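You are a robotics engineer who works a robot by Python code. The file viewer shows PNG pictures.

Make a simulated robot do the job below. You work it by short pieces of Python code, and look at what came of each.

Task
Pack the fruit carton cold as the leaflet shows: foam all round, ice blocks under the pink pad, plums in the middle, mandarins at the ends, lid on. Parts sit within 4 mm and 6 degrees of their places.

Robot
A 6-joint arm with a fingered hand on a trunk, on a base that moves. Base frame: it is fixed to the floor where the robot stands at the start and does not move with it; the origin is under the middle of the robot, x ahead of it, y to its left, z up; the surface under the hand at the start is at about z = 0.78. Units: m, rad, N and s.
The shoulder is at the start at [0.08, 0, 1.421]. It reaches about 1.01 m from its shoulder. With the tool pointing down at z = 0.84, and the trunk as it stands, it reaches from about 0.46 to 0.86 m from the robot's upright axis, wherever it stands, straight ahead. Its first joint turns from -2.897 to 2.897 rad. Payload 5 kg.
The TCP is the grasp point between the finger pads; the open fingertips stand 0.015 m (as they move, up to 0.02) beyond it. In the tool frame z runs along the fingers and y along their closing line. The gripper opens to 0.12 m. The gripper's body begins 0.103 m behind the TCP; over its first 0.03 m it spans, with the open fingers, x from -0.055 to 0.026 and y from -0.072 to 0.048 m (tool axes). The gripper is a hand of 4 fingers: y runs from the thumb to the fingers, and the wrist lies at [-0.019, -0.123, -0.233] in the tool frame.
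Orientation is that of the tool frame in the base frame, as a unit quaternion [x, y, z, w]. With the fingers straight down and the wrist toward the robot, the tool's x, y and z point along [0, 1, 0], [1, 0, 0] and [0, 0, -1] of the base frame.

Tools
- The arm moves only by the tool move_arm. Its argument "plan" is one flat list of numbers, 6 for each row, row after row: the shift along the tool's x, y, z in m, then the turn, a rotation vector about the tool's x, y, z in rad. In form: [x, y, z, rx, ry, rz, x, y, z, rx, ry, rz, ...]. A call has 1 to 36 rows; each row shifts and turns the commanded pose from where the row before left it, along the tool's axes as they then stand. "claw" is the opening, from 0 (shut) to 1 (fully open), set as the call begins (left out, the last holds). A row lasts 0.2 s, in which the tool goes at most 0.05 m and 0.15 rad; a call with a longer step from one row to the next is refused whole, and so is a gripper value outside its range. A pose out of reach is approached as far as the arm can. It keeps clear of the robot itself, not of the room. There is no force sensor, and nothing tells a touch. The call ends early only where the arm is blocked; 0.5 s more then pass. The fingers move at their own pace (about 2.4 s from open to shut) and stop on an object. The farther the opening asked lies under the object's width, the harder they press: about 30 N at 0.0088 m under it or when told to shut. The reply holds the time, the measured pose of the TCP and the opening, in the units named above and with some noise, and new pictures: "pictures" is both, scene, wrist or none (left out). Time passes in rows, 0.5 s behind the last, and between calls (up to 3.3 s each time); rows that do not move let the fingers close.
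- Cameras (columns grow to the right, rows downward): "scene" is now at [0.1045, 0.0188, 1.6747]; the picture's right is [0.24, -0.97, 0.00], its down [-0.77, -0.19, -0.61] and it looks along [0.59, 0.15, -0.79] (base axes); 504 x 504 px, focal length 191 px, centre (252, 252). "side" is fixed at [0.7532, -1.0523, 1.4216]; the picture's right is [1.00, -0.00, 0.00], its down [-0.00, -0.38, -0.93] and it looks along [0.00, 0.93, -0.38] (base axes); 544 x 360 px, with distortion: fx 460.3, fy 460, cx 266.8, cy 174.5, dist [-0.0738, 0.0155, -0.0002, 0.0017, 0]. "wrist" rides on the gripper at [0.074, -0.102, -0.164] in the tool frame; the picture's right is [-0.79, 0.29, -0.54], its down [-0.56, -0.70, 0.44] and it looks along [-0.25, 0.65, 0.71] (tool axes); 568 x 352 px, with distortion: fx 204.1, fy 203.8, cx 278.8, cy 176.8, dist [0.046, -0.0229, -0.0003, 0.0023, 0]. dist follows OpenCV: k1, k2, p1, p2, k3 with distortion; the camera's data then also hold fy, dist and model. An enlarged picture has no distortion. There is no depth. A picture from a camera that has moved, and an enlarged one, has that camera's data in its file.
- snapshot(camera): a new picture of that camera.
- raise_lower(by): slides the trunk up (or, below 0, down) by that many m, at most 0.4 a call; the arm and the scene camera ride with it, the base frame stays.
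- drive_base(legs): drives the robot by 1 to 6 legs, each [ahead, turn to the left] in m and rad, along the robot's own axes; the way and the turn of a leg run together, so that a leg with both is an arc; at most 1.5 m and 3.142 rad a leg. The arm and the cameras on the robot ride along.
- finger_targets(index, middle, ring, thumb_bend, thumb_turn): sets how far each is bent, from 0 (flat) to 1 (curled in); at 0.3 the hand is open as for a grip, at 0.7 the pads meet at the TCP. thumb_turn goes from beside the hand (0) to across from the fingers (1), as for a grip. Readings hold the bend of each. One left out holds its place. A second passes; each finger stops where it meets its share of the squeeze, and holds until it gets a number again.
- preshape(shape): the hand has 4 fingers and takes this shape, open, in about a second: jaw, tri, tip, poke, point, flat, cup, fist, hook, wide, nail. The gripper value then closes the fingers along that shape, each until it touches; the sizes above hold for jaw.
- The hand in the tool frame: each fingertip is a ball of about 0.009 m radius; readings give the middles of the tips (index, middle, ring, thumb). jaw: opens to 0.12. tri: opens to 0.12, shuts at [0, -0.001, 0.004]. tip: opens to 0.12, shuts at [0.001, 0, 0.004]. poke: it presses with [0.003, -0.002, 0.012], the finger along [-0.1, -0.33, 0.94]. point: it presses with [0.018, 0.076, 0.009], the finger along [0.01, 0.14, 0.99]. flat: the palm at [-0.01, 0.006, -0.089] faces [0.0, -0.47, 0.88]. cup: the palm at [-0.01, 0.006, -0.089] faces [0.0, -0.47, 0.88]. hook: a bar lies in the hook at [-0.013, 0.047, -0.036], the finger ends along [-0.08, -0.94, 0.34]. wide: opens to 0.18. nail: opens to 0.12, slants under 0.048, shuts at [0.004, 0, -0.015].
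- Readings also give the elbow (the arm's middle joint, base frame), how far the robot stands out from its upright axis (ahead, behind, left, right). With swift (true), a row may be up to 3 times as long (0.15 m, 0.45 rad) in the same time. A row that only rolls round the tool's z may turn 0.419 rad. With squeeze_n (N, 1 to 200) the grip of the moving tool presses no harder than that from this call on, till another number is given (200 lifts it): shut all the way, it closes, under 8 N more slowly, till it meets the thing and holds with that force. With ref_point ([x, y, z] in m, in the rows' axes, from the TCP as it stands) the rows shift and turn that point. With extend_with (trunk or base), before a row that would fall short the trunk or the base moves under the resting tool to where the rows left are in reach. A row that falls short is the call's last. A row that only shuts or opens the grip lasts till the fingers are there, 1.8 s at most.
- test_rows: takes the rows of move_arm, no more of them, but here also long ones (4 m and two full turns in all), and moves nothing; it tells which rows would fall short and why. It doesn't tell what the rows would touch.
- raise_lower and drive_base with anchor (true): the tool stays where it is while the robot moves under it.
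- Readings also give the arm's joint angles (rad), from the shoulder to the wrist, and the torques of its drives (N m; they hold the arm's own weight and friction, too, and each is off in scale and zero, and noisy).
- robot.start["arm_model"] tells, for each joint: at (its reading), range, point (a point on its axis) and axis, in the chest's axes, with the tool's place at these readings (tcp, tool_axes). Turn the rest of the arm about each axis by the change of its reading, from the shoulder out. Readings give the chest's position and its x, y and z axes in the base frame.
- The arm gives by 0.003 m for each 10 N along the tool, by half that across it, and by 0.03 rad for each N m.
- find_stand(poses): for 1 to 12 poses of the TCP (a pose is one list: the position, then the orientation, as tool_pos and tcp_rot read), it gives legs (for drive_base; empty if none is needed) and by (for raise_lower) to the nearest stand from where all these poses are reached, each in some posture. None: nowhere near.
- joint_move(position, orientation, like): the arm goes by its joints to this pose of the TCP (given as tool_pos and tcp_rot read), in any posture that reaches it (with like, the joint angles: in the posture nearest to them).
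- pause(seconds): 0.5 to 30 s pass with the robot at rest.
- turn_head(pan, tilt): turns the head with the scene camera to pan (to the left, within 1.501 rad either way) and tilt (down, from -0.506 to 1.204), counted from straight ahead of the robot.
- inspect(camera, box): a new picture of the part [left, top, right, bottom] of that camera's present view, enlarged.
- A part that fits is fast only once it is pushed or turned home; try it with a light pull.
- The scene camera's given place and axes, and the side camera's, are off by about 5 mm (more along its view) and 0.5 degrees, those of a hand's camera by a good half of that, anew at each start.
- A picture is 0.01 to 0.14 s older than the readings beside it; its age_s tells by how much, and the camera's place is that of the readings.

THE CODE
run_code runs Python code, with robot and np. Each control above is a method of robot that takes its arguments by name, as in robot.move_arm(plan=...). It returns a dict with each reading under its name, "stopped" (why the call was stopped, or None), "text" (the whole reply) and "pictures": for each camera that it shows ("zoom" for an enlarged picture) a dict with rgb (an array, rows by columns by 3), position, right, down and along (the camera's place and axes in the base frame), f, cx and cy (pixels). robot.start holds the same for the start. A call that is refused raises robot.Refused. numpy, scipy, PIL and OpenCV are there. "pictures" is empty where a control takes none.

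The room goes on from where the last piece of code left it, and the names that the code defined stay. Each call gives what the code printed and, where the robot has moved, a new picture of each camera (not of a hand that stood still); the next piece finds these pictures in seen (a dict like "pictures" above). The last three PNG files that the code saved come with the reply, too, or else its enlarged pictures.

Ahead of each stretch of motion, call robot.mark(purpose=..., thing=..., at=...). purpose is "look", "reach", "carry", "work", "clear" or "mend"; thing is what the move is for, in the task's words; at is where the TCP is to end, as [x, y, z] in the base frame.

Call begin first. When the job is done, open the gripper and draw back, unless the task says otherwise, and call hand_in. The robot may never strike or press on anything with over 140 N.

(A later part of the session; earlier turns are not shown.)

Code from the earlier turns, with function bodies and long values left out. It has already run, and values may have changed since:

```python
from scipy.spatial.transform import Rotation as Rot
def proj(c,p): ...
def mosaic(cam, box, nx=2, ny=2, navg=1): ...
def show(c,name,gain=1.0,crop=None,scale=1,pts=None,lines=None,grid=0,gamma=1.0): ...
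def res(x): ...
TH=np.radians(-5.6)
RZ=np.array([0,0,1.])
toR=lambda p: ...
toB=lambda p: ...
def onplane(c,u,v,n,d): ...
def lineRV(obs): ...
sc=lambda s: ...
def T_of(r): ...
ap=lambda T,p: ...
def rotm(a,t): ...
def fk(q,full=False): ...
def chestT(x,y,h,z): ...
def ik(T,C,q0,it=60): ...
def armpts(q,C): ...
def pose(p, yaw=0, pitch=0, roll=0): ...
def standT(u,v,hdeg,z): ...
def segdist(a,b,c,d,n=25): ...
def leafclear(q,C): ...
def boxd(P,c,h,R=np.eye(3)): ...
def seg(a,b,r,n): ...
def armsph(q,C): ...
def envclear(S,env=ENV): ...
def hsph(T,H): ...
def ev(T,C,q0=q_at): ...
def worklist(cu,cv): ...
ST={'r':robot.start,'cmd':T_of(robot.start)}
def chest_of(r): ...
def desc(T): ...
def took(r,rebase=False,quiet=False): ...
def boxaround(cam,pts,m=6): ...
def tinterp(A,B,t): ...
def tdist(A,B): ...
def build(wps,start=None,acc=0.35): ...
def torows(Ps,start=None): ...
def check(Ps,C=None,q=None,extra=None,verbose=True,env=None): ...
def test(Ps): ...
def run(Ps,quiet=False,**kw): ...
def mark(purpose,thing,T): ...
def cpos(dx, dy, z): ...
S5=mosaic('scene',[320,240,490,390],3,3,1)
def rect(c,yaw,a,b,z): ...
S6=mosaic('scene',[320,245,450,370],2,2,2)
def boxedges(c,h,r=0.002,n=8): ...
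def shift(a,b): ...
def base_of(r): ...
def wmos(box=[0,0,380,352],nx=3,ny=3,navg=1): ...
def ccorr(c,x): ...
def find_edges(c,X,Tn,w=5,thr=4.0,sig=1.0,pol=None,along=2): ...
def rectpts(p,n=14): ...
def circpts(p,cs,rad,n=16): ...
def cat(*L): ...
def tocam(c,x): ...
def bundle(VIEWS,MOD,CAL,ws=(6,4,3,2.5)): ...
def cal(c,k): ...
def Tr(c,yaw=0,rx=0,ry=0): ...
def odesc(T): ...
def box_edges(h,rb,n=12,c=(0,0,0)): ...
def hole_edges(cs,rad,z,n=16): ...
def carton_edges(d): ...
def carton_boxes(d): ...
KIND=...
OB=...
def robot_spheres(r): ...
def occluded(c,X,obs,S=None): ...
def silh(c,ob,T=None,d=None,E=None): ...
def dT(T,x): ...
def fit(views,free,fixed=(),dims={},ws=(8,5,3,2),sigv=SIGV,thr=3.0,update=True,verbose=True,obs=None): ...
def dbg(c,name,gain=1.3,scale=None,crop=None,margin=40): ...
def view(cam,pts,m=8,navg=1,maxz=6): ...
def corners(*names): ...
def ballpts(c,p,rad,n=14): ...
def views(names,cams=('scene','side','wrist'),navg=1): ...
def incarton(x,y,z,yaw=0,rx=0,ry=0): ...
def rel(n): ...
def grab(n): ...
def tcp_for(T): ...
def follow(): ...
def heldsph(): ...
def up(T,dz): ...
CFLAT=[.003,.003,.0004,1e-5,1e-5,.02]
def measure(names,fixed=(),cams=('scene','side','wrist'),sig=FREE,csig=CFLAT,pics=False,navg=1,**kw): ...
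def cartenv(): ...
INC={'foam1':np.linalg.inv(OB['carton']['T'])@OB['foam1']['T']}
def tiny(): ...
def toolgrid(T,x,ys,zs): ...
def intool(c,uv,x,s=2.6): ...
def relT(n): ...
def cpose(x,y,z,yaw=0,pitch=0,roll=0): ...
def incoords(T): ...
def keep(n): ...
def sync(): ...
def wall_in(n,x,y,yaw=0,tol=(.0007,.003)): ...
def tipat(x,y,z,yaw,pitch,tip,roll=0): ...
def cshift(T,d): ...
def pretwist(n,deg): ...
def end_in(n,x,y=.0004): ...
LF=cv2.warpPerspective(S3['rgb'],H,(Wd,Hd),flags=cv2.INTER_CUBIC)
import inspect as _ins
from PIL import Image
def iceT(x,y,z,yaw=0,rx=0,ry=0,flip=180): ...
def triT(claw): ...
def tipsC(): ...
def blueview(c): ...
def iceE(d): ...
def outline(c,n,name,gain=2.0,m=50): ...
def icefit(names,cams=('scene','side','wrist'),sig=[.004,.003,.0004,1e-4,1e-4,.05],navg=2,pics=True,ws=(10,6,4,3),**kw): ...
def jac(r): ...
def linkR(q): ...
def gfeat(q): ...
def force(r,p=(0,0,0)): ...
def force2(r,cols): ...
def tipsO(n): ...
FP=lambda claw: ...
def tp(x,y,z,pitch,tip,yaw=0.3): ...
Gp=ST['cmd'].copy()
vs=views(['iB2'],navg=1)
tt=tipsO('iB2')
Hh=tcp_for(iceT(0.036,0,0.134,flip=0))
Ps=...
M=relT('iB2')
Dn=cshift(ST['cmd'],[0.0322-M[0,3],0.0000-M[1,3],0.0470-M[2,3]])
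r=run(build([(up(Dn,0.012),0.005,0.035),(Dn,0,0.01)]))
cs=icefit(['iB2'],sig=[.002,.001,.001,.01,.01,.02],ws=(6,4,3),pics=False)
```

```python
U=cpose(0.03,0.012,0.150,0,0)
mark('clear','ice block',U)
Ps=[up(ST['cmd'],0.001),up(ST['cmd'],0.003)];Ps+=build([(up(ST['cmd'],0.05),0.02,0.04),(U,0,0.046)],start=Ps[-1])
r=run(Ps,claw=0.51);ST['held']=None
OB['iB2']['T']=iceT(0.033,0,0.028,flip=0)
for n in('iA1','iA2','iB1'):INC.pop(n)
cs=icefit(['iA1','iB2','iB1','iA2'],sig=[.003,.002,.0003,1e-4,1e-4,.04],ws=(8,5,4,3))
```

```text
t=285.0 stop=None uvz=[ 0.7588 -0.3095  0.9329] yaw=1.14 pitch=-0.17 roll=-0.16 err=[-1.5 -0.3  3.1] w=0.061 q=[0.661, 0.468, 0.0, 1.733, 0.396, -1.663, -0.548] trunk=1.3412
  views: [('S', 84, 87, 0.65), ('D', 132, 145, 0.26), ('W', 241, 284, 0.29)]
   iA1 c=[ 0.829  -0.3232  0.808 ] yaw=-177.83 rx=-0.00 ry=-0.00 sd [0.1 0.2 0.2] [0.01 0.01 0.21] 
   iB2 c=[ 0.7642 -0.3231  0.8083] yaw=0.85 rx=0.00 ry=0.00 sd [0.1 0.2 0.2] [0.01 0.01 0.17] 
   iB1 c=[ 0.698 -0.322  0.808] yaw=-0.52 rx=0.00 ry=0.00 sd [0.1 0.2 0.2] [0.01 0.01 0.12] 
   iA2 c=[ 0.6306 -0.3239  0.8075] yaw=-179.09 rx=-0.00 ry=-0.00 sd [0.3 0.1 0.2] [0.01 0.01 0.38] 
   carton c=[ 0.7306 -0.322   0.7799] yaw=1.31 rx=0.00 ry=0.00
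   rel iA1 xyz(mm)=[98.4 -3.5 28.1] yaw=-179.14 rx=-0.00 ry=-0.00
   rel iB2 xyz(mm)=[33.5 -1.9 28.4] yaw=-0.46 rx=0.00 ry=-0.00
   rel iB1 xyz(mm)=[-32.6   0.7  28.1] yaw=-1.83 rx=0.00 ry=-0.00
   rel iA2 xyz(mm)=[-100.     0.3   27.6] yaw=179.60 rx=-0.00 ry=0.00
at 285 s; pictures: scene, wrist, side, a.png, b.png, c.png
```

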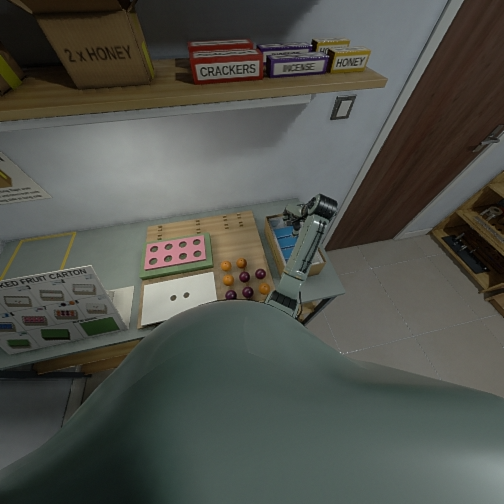

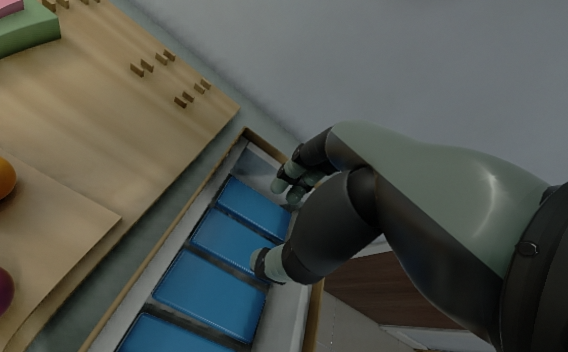

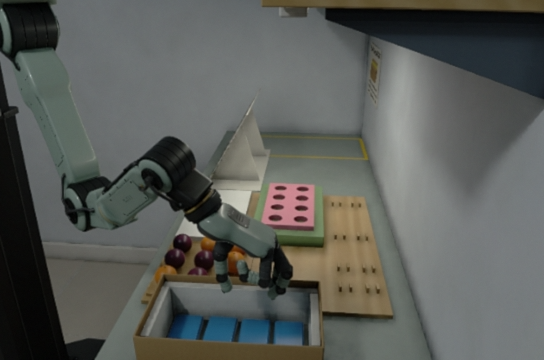

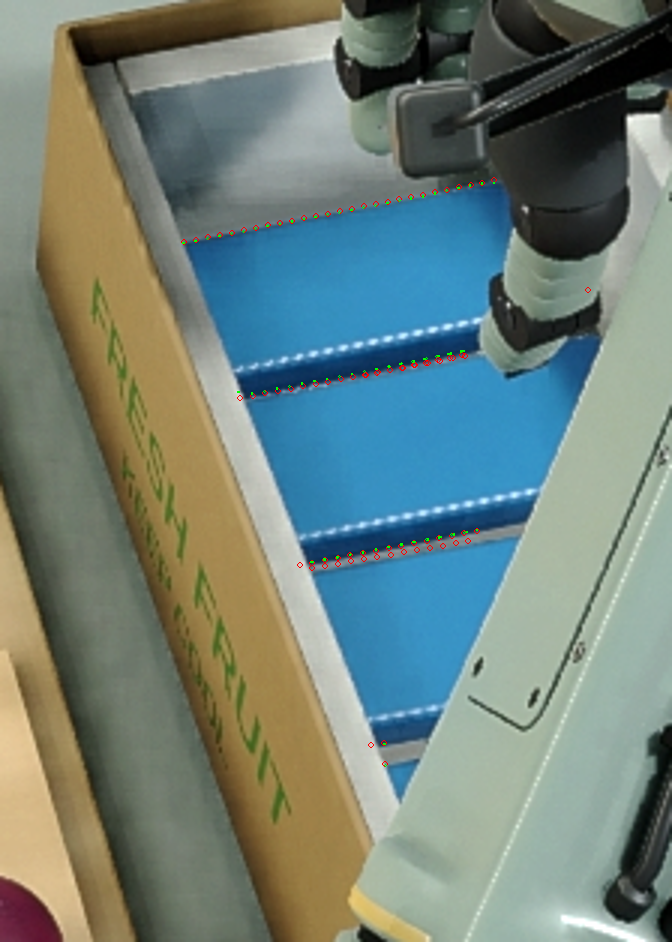

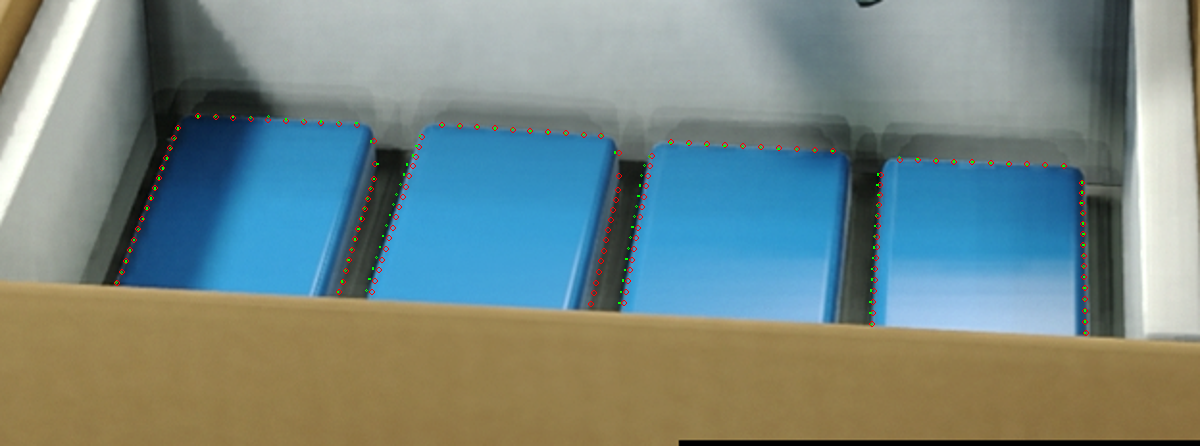

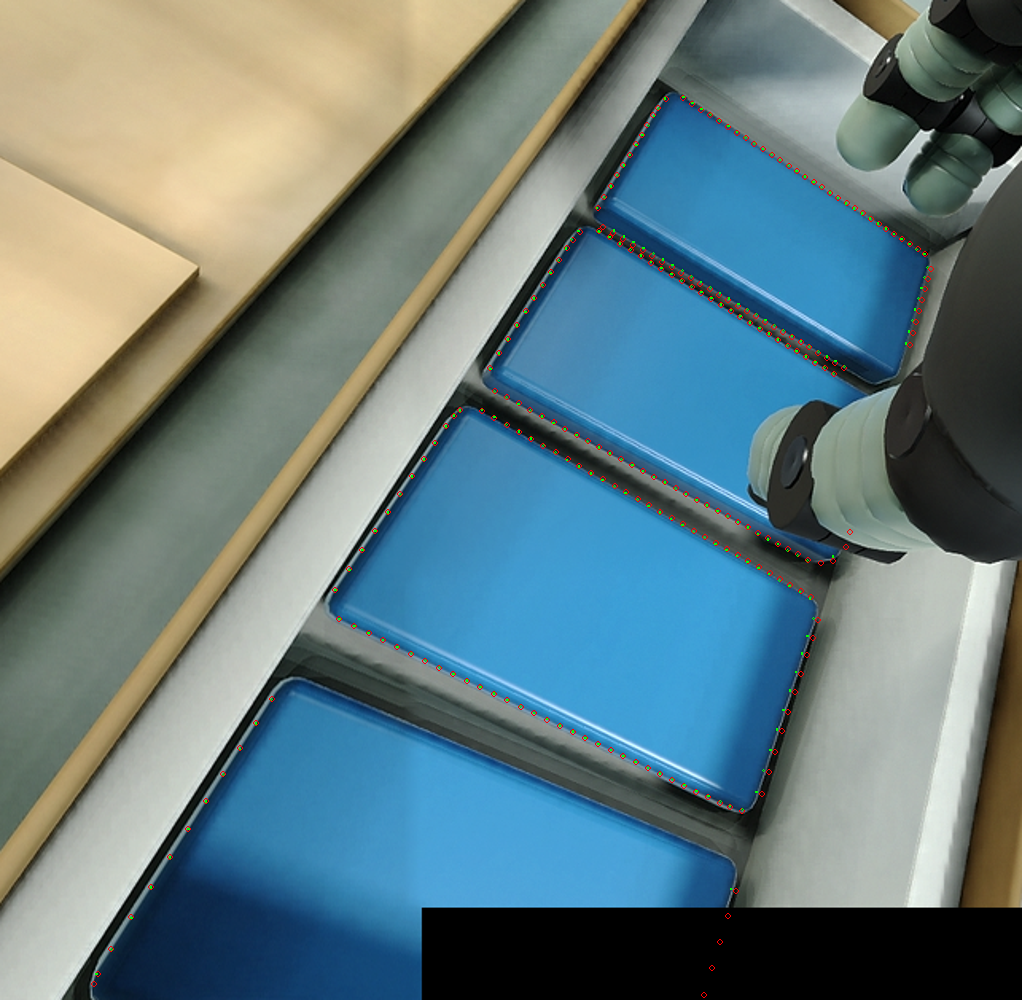

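```python
IB=['iA1','iB2','iB1','iA2']
vs=views(IB+['carton'],navg=4)
for n in IB:OB[n]['k']='ice'
cs=fit(vs,{**{n:[.002,.002,.0003,1e-4,1e-4,.02] for n in IB},'carton':CFLAT},ws=(3,2.5,2),dims={'iA1':[.001,.001,.0005,.0005],'iB1':[.001,.001,.0005,.0005]})
for n in IB:print(n,rel(n));OB[n]['k']='box'
c=cal(mosaic('wrist',[205,165,305,245],2,2,4),'W');c=ccorr(c,np.zeros(6));cW=cs[2]
X=np.vstack([silh(cW,OB[n],E=iceE(OB[n]['d']))[0][silh(cW,OB[n],E=iceE(OB[n]['d']))[2]] for n in('iA1',)])
uv=proj(cW,X);cW['dbg']=(uv,uv[:0]);dbg(cW,'c.png',1.8,crop=[uv[:,0].min()-60,uv[:,1].min()-50,uv[:,0].max()+50,uv[:,1].max()+40],scale=4)
```

```text
views: [('S', 154, 161, 0.28), ('D', 210, 254, 0.27), ('W', 259, 326, 0.13)]
   iA1 c=[ 0.829  -0.3223  0.808 ] yaw=-178.07 rx=-0.00 ry=-0.00 sd [0.1 0.3 0.2] [0.01 0.01 0.15] [0.0555 0.1273 0.0176 0.0036]
   iB2 c=[ 0.7635 -0.3223  0.8083] yaw=0.89 rx=0.00 ry=-0.00 sd [0.1 0.2 0.2] [0.01 0.01 0.12] 
   iB1 c=[ 0.6973 -0.3217  0.8079] yaw=-0.67 rx=0.00 ry=-0.00 sd [0.1 0.2 0.2] [0.01 0.01 0.1 ] [0.055  0.1279 0.0178 0.0029]
   iA2 c=[ 0.63   -0.3234  0.8076] yaw=-179.09 rx=-0.00 ry=-0.00 sd [0.2 0.2 0.2] [0.01 0.01 0.26] 
   carton c=[ 0.7305 -0.3223  0.78  ] yaw=1.31 rx=0.00 ry=0.00 sd [0.1 0.2 0.2] [0.   0.   0.05] 
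iA1 xyz(mm)=[98.4 -2.3 28. ] yaw=-179.39 rx=-0.00 ry=-0.00
iB2 xyz(mm)=[33.  -0.7 28.3] yaw=-0.42 rx=-0.00 ry=-0.00
iB1 xyz(mm)=[-33.2   1.4  27.9] yaw=-1.99 rx=0.00 ry=-0.00
iA2 xyz(mm)=[-100.5    1.3   27.6] yaw=179.60 rx=-0.00 ry=0.00
at 285 s; pictures: c.png
```

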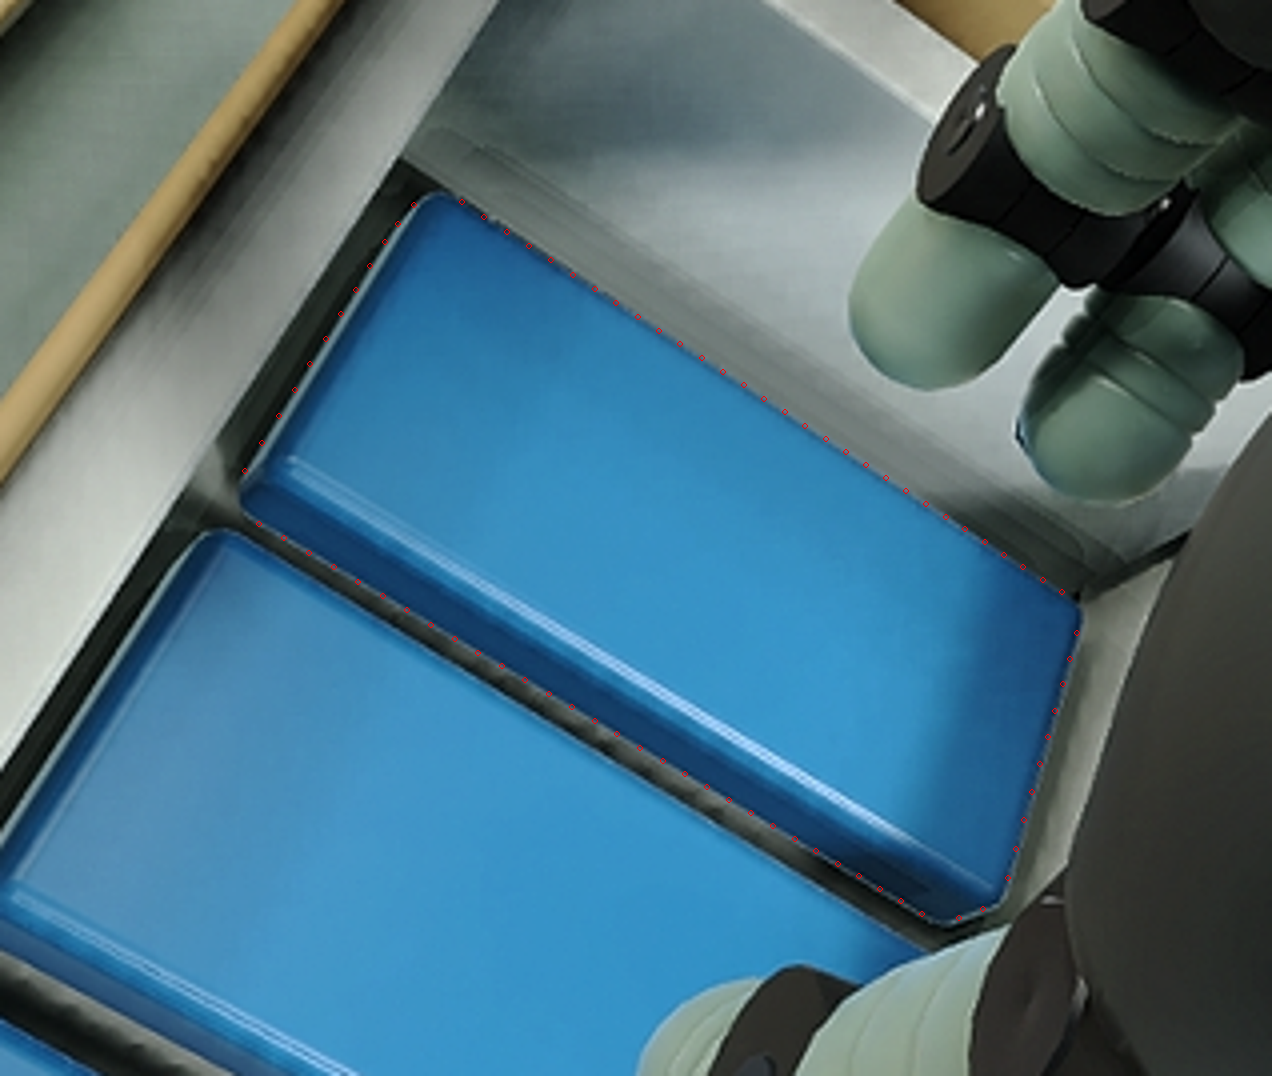

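```python
print(type(LF), LF.keys() if isinstance(LF,dict) else '')
for k,v in list(globals().items()):
    if isinstance(v,dict) and 'rgb' in v and 'position' in v: print(k,v['rgb'].shape,round(float(v['f'])),np.round(toR(v['position']),3))
if isinstance(LF,dict) and 'rgb' in LF: show(LF,'a.png',1.3)
c=cal(mosaic('scene',[0,262,140,358],3,2,6),'S');LF2=c;show(c,'b.png',1.3,scale=1.3)
```

```text
<class 'numpy.ndarray'> 
S0 (928, 979, 3) 1303 [0.102 0.029 1.675]
D0 (966, 1573, 3) 2607 [ 0.852 -0.974  1.422]
W0 (981, 1232, 3) 514 [0.595 0.195 1.217]
c (667, 964, 3) 1627 [ 0.655 -0.238  1.096]
p (352, 568, 3) 204 [ 0.481 -0.241  0.982]
S1 (981, 981, 3) 1221 [0.102 0.029 1.675]
D1 (692, 1052, 3) 2460 [ 0.852 -0.974  1.422]
S2 (1475, 1475, 3) 561 [0.102 0.029 1.675]
S0c (928, 979, 3) 1303 [0.103 0.029 1.673]
S1c (981, 981, 3) 1221 [0.103 0.029 1.673]
S2c (1475, 1475, 3) 561 [0.103 0.029 1.673]
D0c (966, 1573, 3) 2607 [ 0.85  -0.975  1.421]
D1c (692, 1052, 3) 2460 [ 0.85  -0.975  1.421]
W0c (981, 1232, 3) 514 [0.595 0.196 1.218]
Ds (357, 952, 3) 1292 [ 0.852 -0.974  1.422]
Dsc (357, 952, 3) 1292 [ 0.85  -0.975  1.421]
Db (706, 742, 3) 871 [ 0.852 -0.974  1.422]
Dz (679, 971, 3) 3945 [ 0.85  -0.975  1.421]
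Wz (984, 1109, 3) 979 [0.595 0.196 1.218]
Sz (503, 503, 3) 1148 [0.103 0.029 1.673]
Hs (689, 862, 3) 2256 [ 0.85  -0.975  1.421]
Hw (647, 975, 3) 487 [0.595 0.195 1.217]
S3 (972, 972, 3) 1634 [0.148 0.505 1.68 ]
S4 (972, 972, 3) 1634 [0.148 0.505 1.68 ]
Hw1 (357, 543, 3) 1942 [ 0.85  -0.975  1.421]
S5 (1333, 1443, 3) 1588 [0.165 0.624 1.68 ]
Dc (616, 1067, 3) 1584 [ 0.85  -0.975  1.421]
S6 (959, 977, 3) 1398 [0.165 0.625 1.68 ]
Wc (350, 567, 3) 722 [0.794 0.925 1.066]
A1 (351, 568, 3) 771 [0.797 0.923 1.016]
A2 (358, 544, 3) 3657 [ 0.852 -0.974  1.422]
B1 (351, 568, 3) 771 [0.804 0.706 1.15 ]
B2 (358, 544, 3) 3657 [ 0.852 -0.974  1.422]
C1 (351, 568, 3) 771 [0.79  0.356 1.153]
S7 (904, 977, 3) 1398 [ 0.252 -0.024  1.648]
D2 (689, 1318, 3) 2261 [ 0.852 -0.974  1.422]
vS (503, 503, 3) 1070 [ 0.252 -0.027  1.646]
vD (357, 938, 3) 1702 [ 0.85  -0.975  1.42 ]
vW (981, 1200, 3) 514 [ 0.801 -0.218  1.017]
Hc (357, 543, 3) 2208 [ 0.85  -0.975  1.42 ]
Hc2 (357, 543, 3) 2214 [ 0.85  -0.975  1.42 ]
cW (776, 1032, 3) 560 [ 0.654 -0.239  1.096]
cD (357, 543, 3) 2053 [ 0.85  -0.975  1.42 ]
cS (503, 503, 3) 1695 [ 0.249 -0.026  1.647]
at 285 s; pictures: b.png
```

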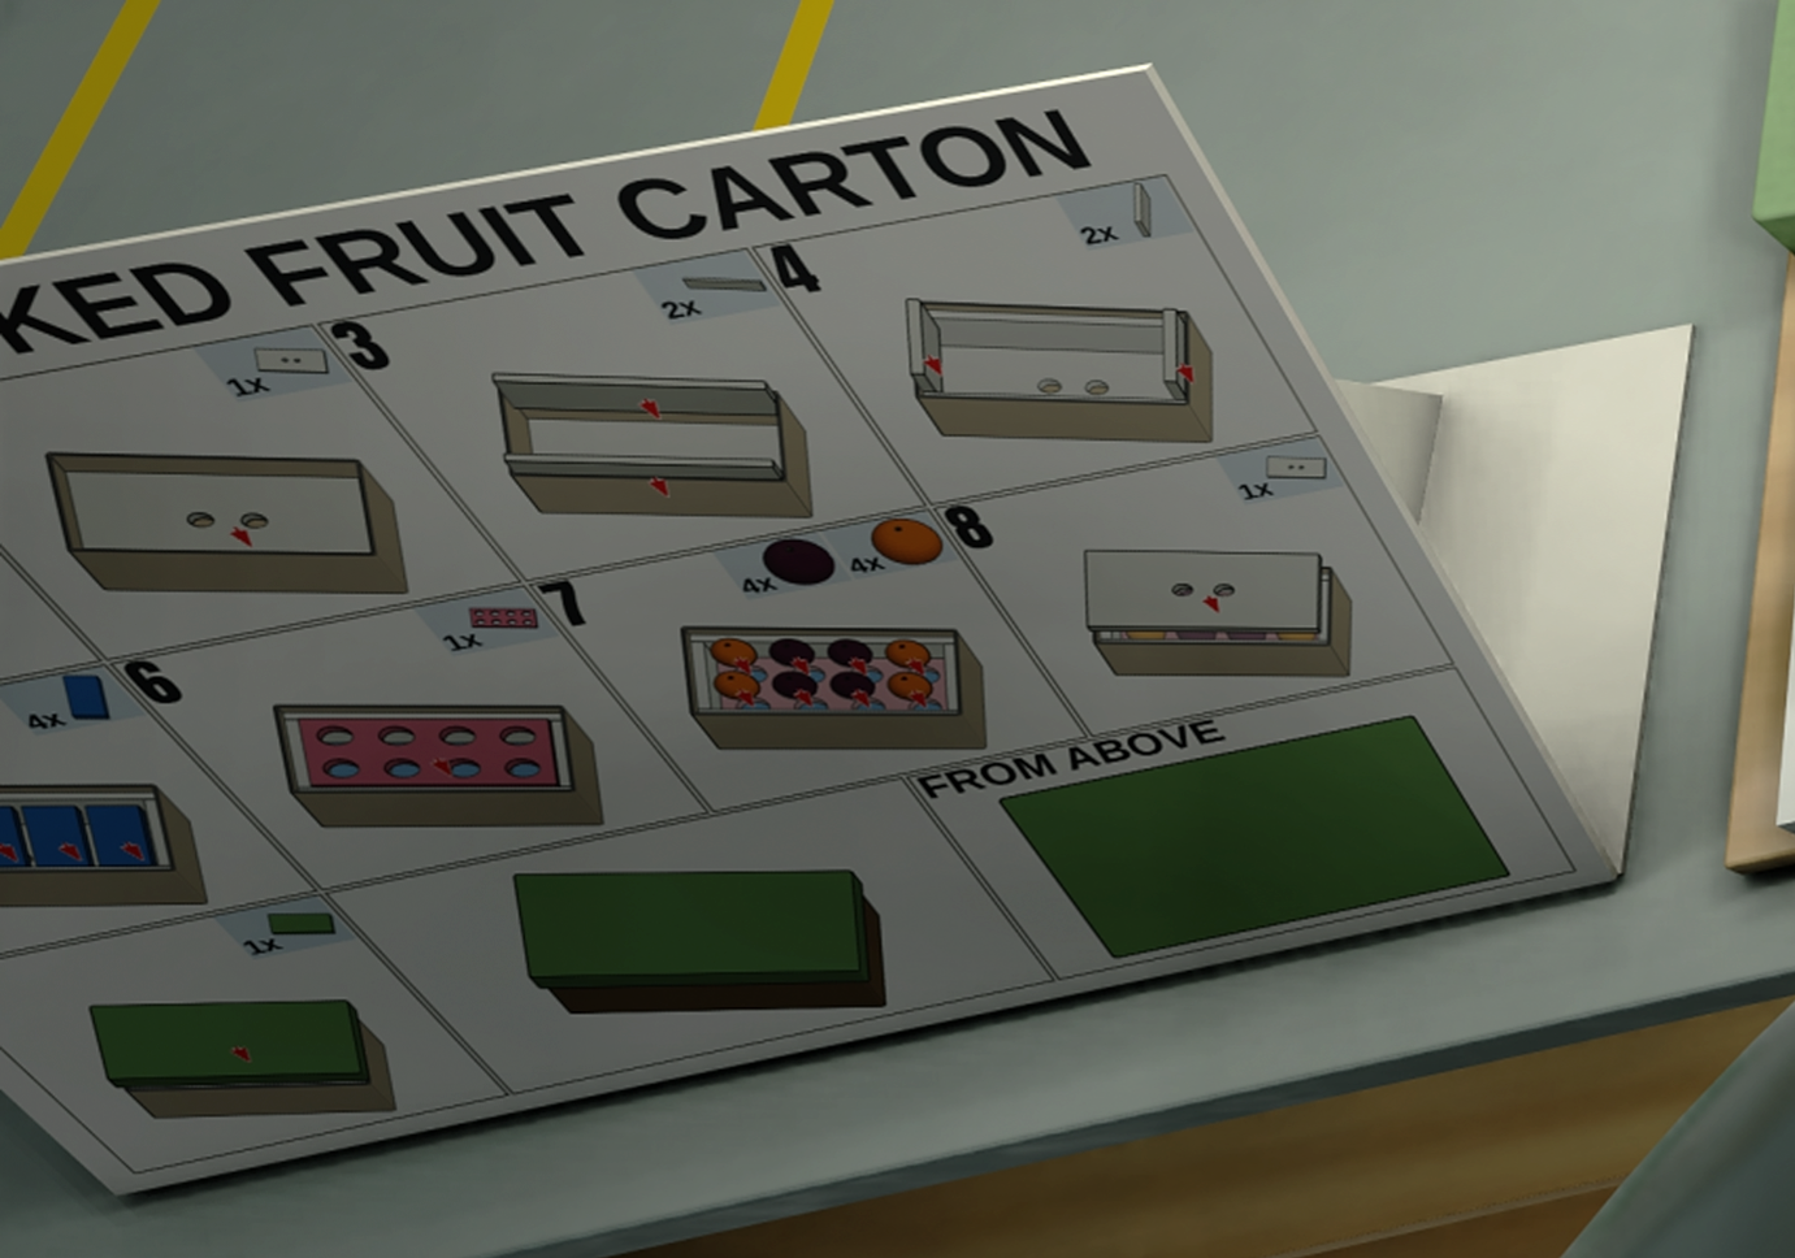

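```python
show(S5,'a.png',1.3,grid=100);show(S6,'b.png',1.3,grid=100)
```

```text
at 285 s; pictures: a.png, b.png
```

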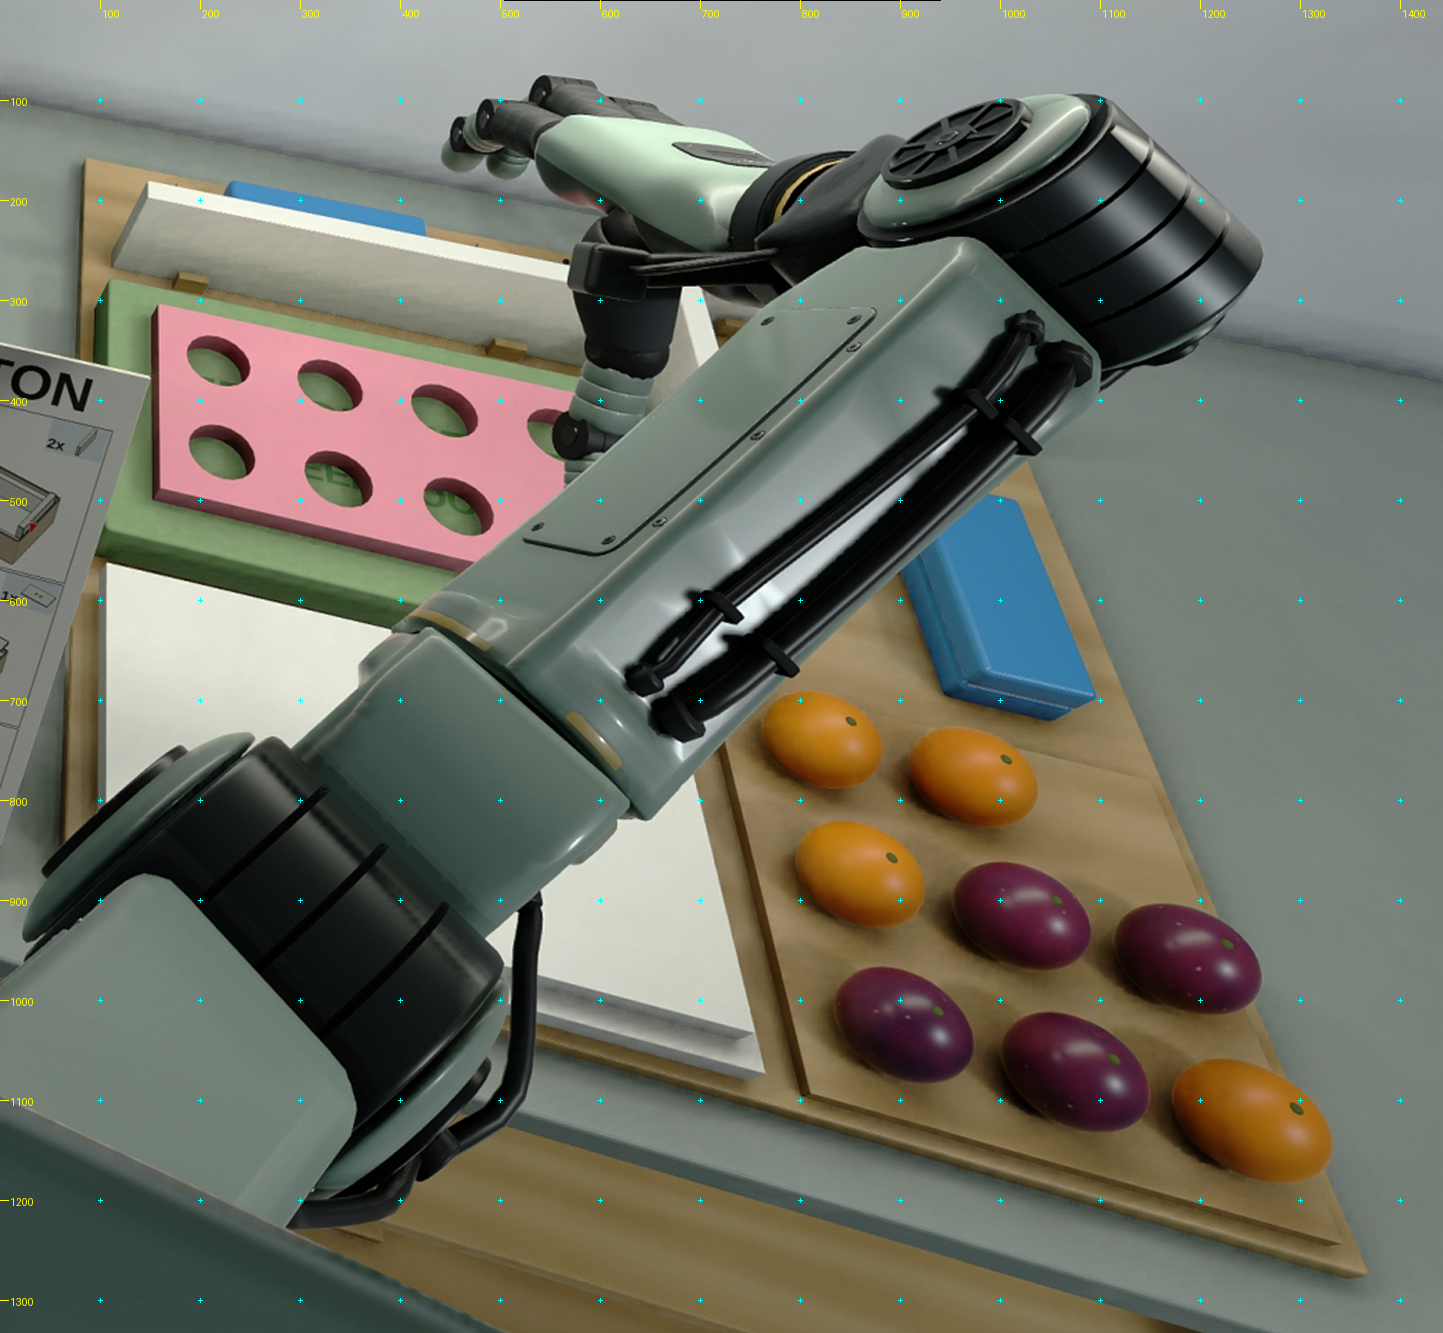

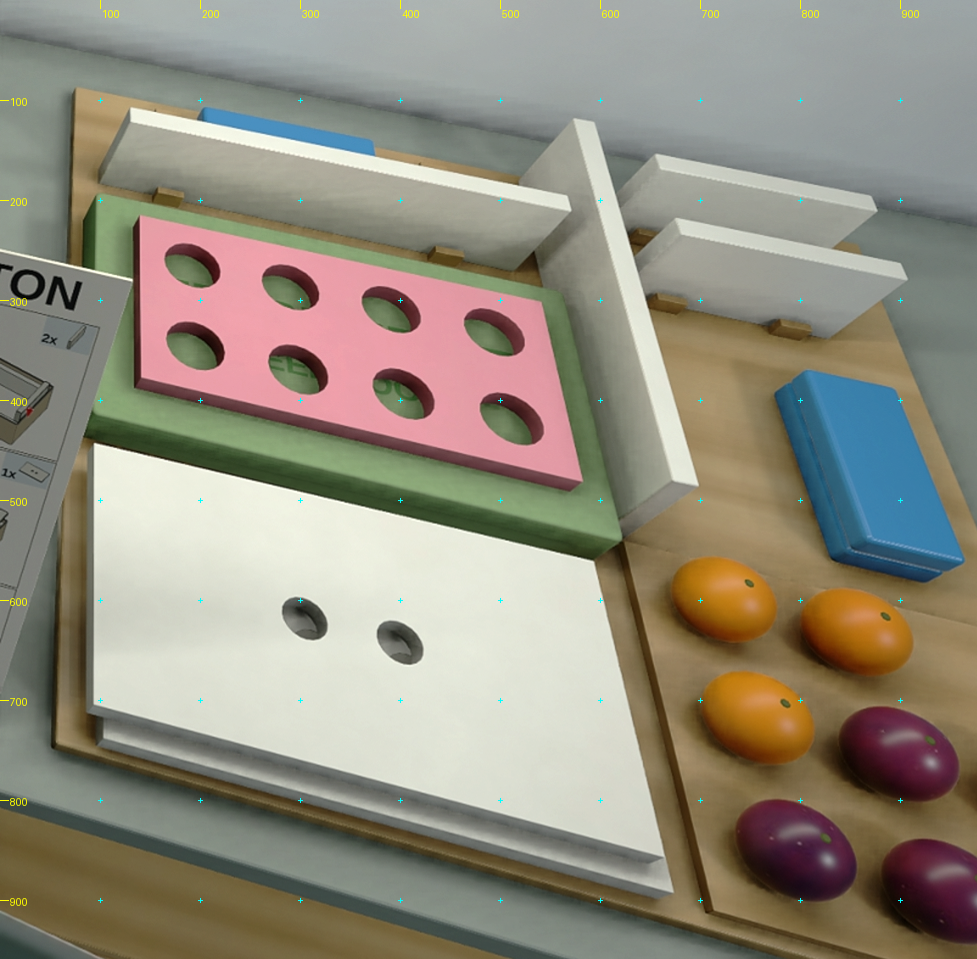

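```python
print(LF.shape,LF.dtype)
cands=[(k,v.shape) for k,v in globals().items() if isinstance(v,np.ndarray) and v.ndim==3 and v.shape[0]>200 and v.shape[2]==3]
print(cands)
if LF.ndim==3: Image.fromarray(np.clip(LF.astype(float)*1.4,0,255).astype(np.uint8)).save('a.png')
else: print(LF)
import os;print(sorted(os.listdir('.')))
```

```text
(3000, 4220, 3) uint8
[('m', (504, 504, 3)), ('LF', (3000, 4220, 3))]
['.link', '.mark', '.new', '.shown', 'a.png', 'b.png', 'c.png', 'carton_scene.png', 'carton_side.png', 'd.png', 'd0.png', 'd1.png', 'db.png', 'ds.png', 'dz.png', 'hand.png', 'handw.png', 'leaf.png', 'now.json', 'parts.png', 'parts_side.png', 'pics', 'printed.txt', 's0.png', 's1.png', 's2.png', 's3.png', 's4.png', 's7.png', 'scene.png', 'side.png', 'sz.png', 'w.png', 'w0.png', 'w2.png', 'w4.png', 'w5.png', 'wrist.png', 'wz.png', 'z.png']
at 285 s; pictures: none, as the robot has not moved
```

```python
A=np.clip(LF.astype(float)*1.6,0,255).astype(np.uint8)
Image.fromarray(A).resize((1266,900),Image.LANCZOS).save('a.png')
show({'rgb':LF},'b.png',1.9,crop=[150,1250,1200,2050],scale=1.3,grid=100)
show({'rgb':LF},'c.png',1.9,crop=[1130,1250,2180,2050],scale=1.3,grid=100)
```

```text
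at 285 s; pictures: a.png, b.png, c.png
```

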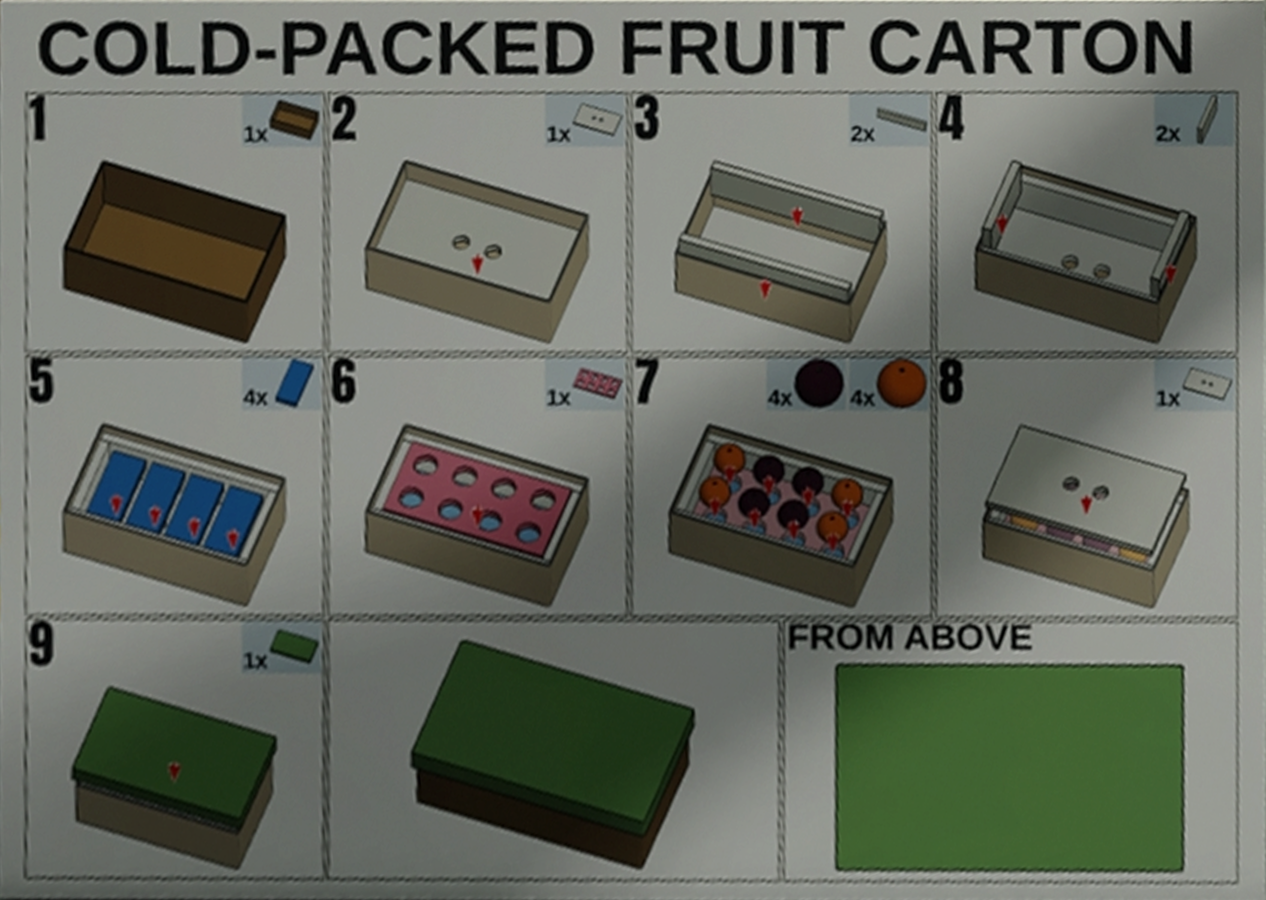

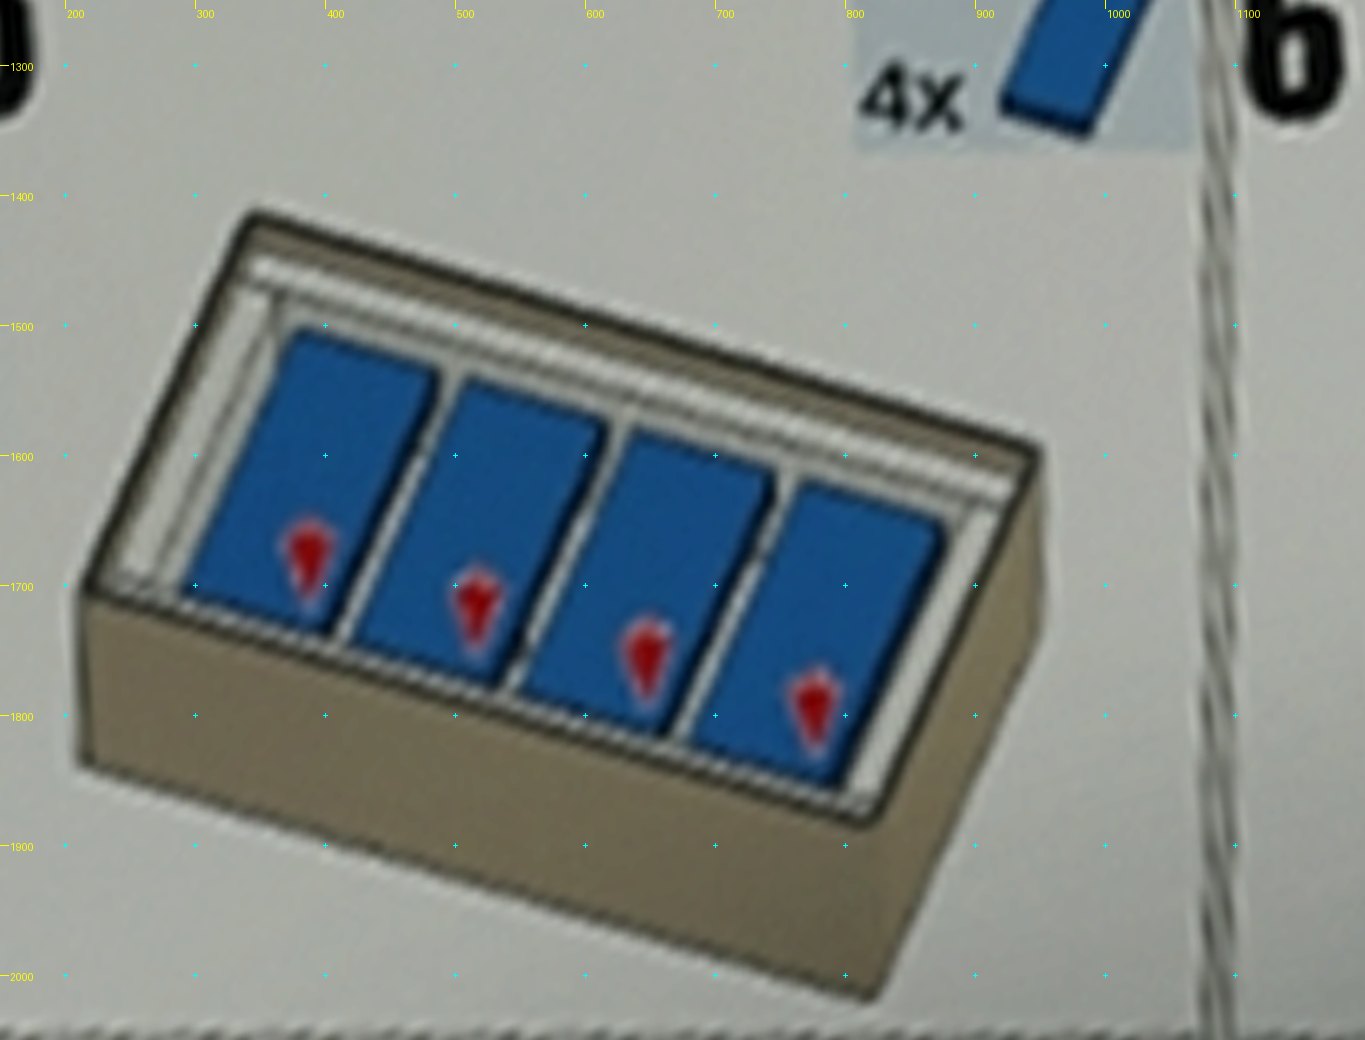

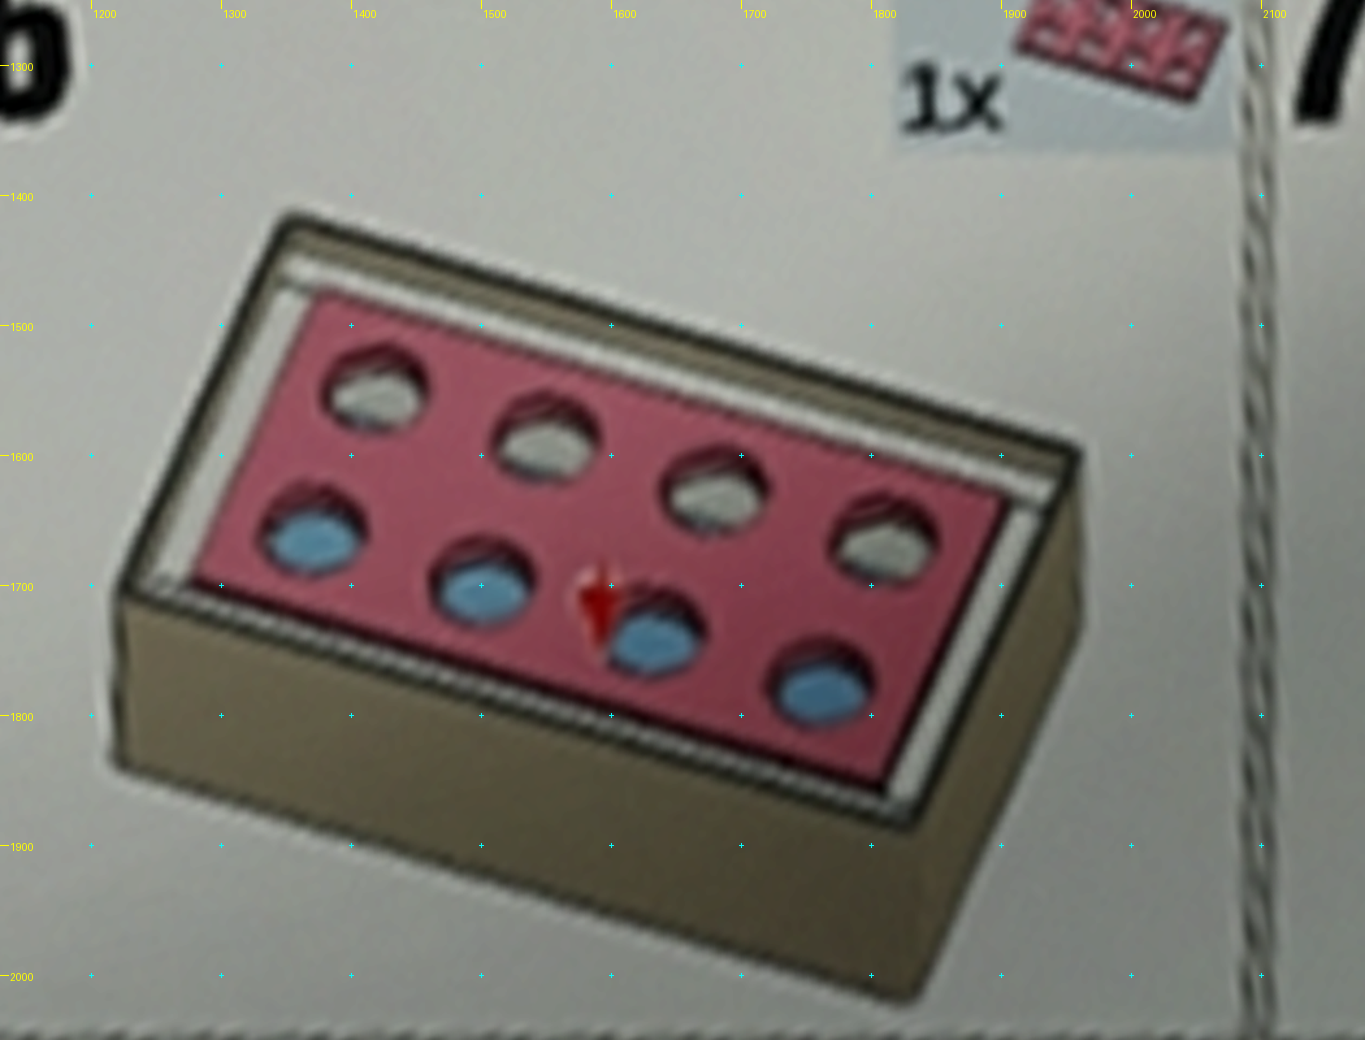

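```python
for n in IB:keep(n)
OB['iA1']['d']=OB['iB1']['d']=np.array([0.055,0.1273,0.018,0.003])
vs=views(['pad'],cams=('scene','side'),navg=2)
cs=fit(vs,{'pad':[.002,.002,.001,1e-4,1e-4,.01]},ws=(5,3,2))
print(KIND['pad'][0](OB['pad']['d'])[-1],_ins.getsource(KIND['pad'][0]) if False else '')
pc=toR(OB['pad']['T'][:3,3]);pyaw=Rot.from_matrix(rotm(RZ,-TH)@OB['pad']['T'][:3,:3]).as_euler('ZXY',degrees=True)[0]
DG=np.degrees(np.arctan2(0.068,0.066))
HP_=pose([pc[0],pc[1],0.895],pyaw-DG,0)
Ps=build([(pose([0.785,-0.08,0.95],18,0),0.1,0.046),(up(HP_,0.03),0.025,0.046),(HP_,0,0.03)]);qs=check(Ps)
mark('reach','pink pad',up(HP_,-0.052))
r=run(Ps)
r=took(robot.preshape(shape='tip'));print(r['fingertips'],r['bend'])
vs=views(['pad'],navg=2)
cs=fit(vs,{'pad':[.002,.002,.001,1e-4,1e-4,.01]},ws=(5,3,2),dims={'pad':[.001,.001,.001]})
for c,n in zip(cs,'abc'):dbg(c,n+'.png',1.3)
```

```text
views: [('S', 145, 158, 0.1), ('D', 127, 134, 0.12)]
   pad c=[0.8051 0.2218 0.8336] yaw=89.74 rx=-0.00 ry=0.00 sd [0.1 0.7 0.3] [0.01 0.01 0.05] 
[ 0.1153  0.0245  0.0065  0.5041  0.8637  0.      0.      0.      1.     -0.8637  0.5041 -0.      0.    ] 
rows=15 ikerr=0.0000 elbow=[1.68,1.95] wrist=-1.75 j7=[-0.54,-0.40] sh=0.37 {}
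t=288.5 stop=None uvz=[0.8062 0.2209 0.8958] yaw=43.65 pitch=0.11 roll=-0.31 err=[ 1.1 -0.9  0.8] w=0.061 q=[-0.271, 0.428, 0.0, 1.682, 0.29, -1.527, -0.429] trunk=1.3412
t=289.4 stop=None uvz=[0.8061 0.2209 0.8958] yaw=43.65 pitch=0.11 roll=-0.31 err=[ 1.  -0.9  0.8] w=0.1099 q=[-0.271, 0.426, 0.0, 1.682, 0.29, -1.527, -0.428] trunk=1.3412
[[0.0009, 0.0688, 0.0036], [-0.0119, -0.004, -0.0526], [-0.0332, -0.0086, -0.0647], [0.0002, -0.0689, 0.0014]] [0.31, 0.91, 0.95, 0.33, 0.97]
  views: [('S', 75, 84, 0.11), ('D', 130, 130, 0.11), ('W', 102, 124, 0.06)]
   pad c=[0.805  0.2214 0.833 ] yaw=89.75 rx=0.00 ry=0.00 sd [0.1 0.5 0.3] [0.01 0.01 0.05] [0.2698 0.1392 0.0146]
at 291 s; pictures: scene, wrist, side, a.png, b.png, c.png
```

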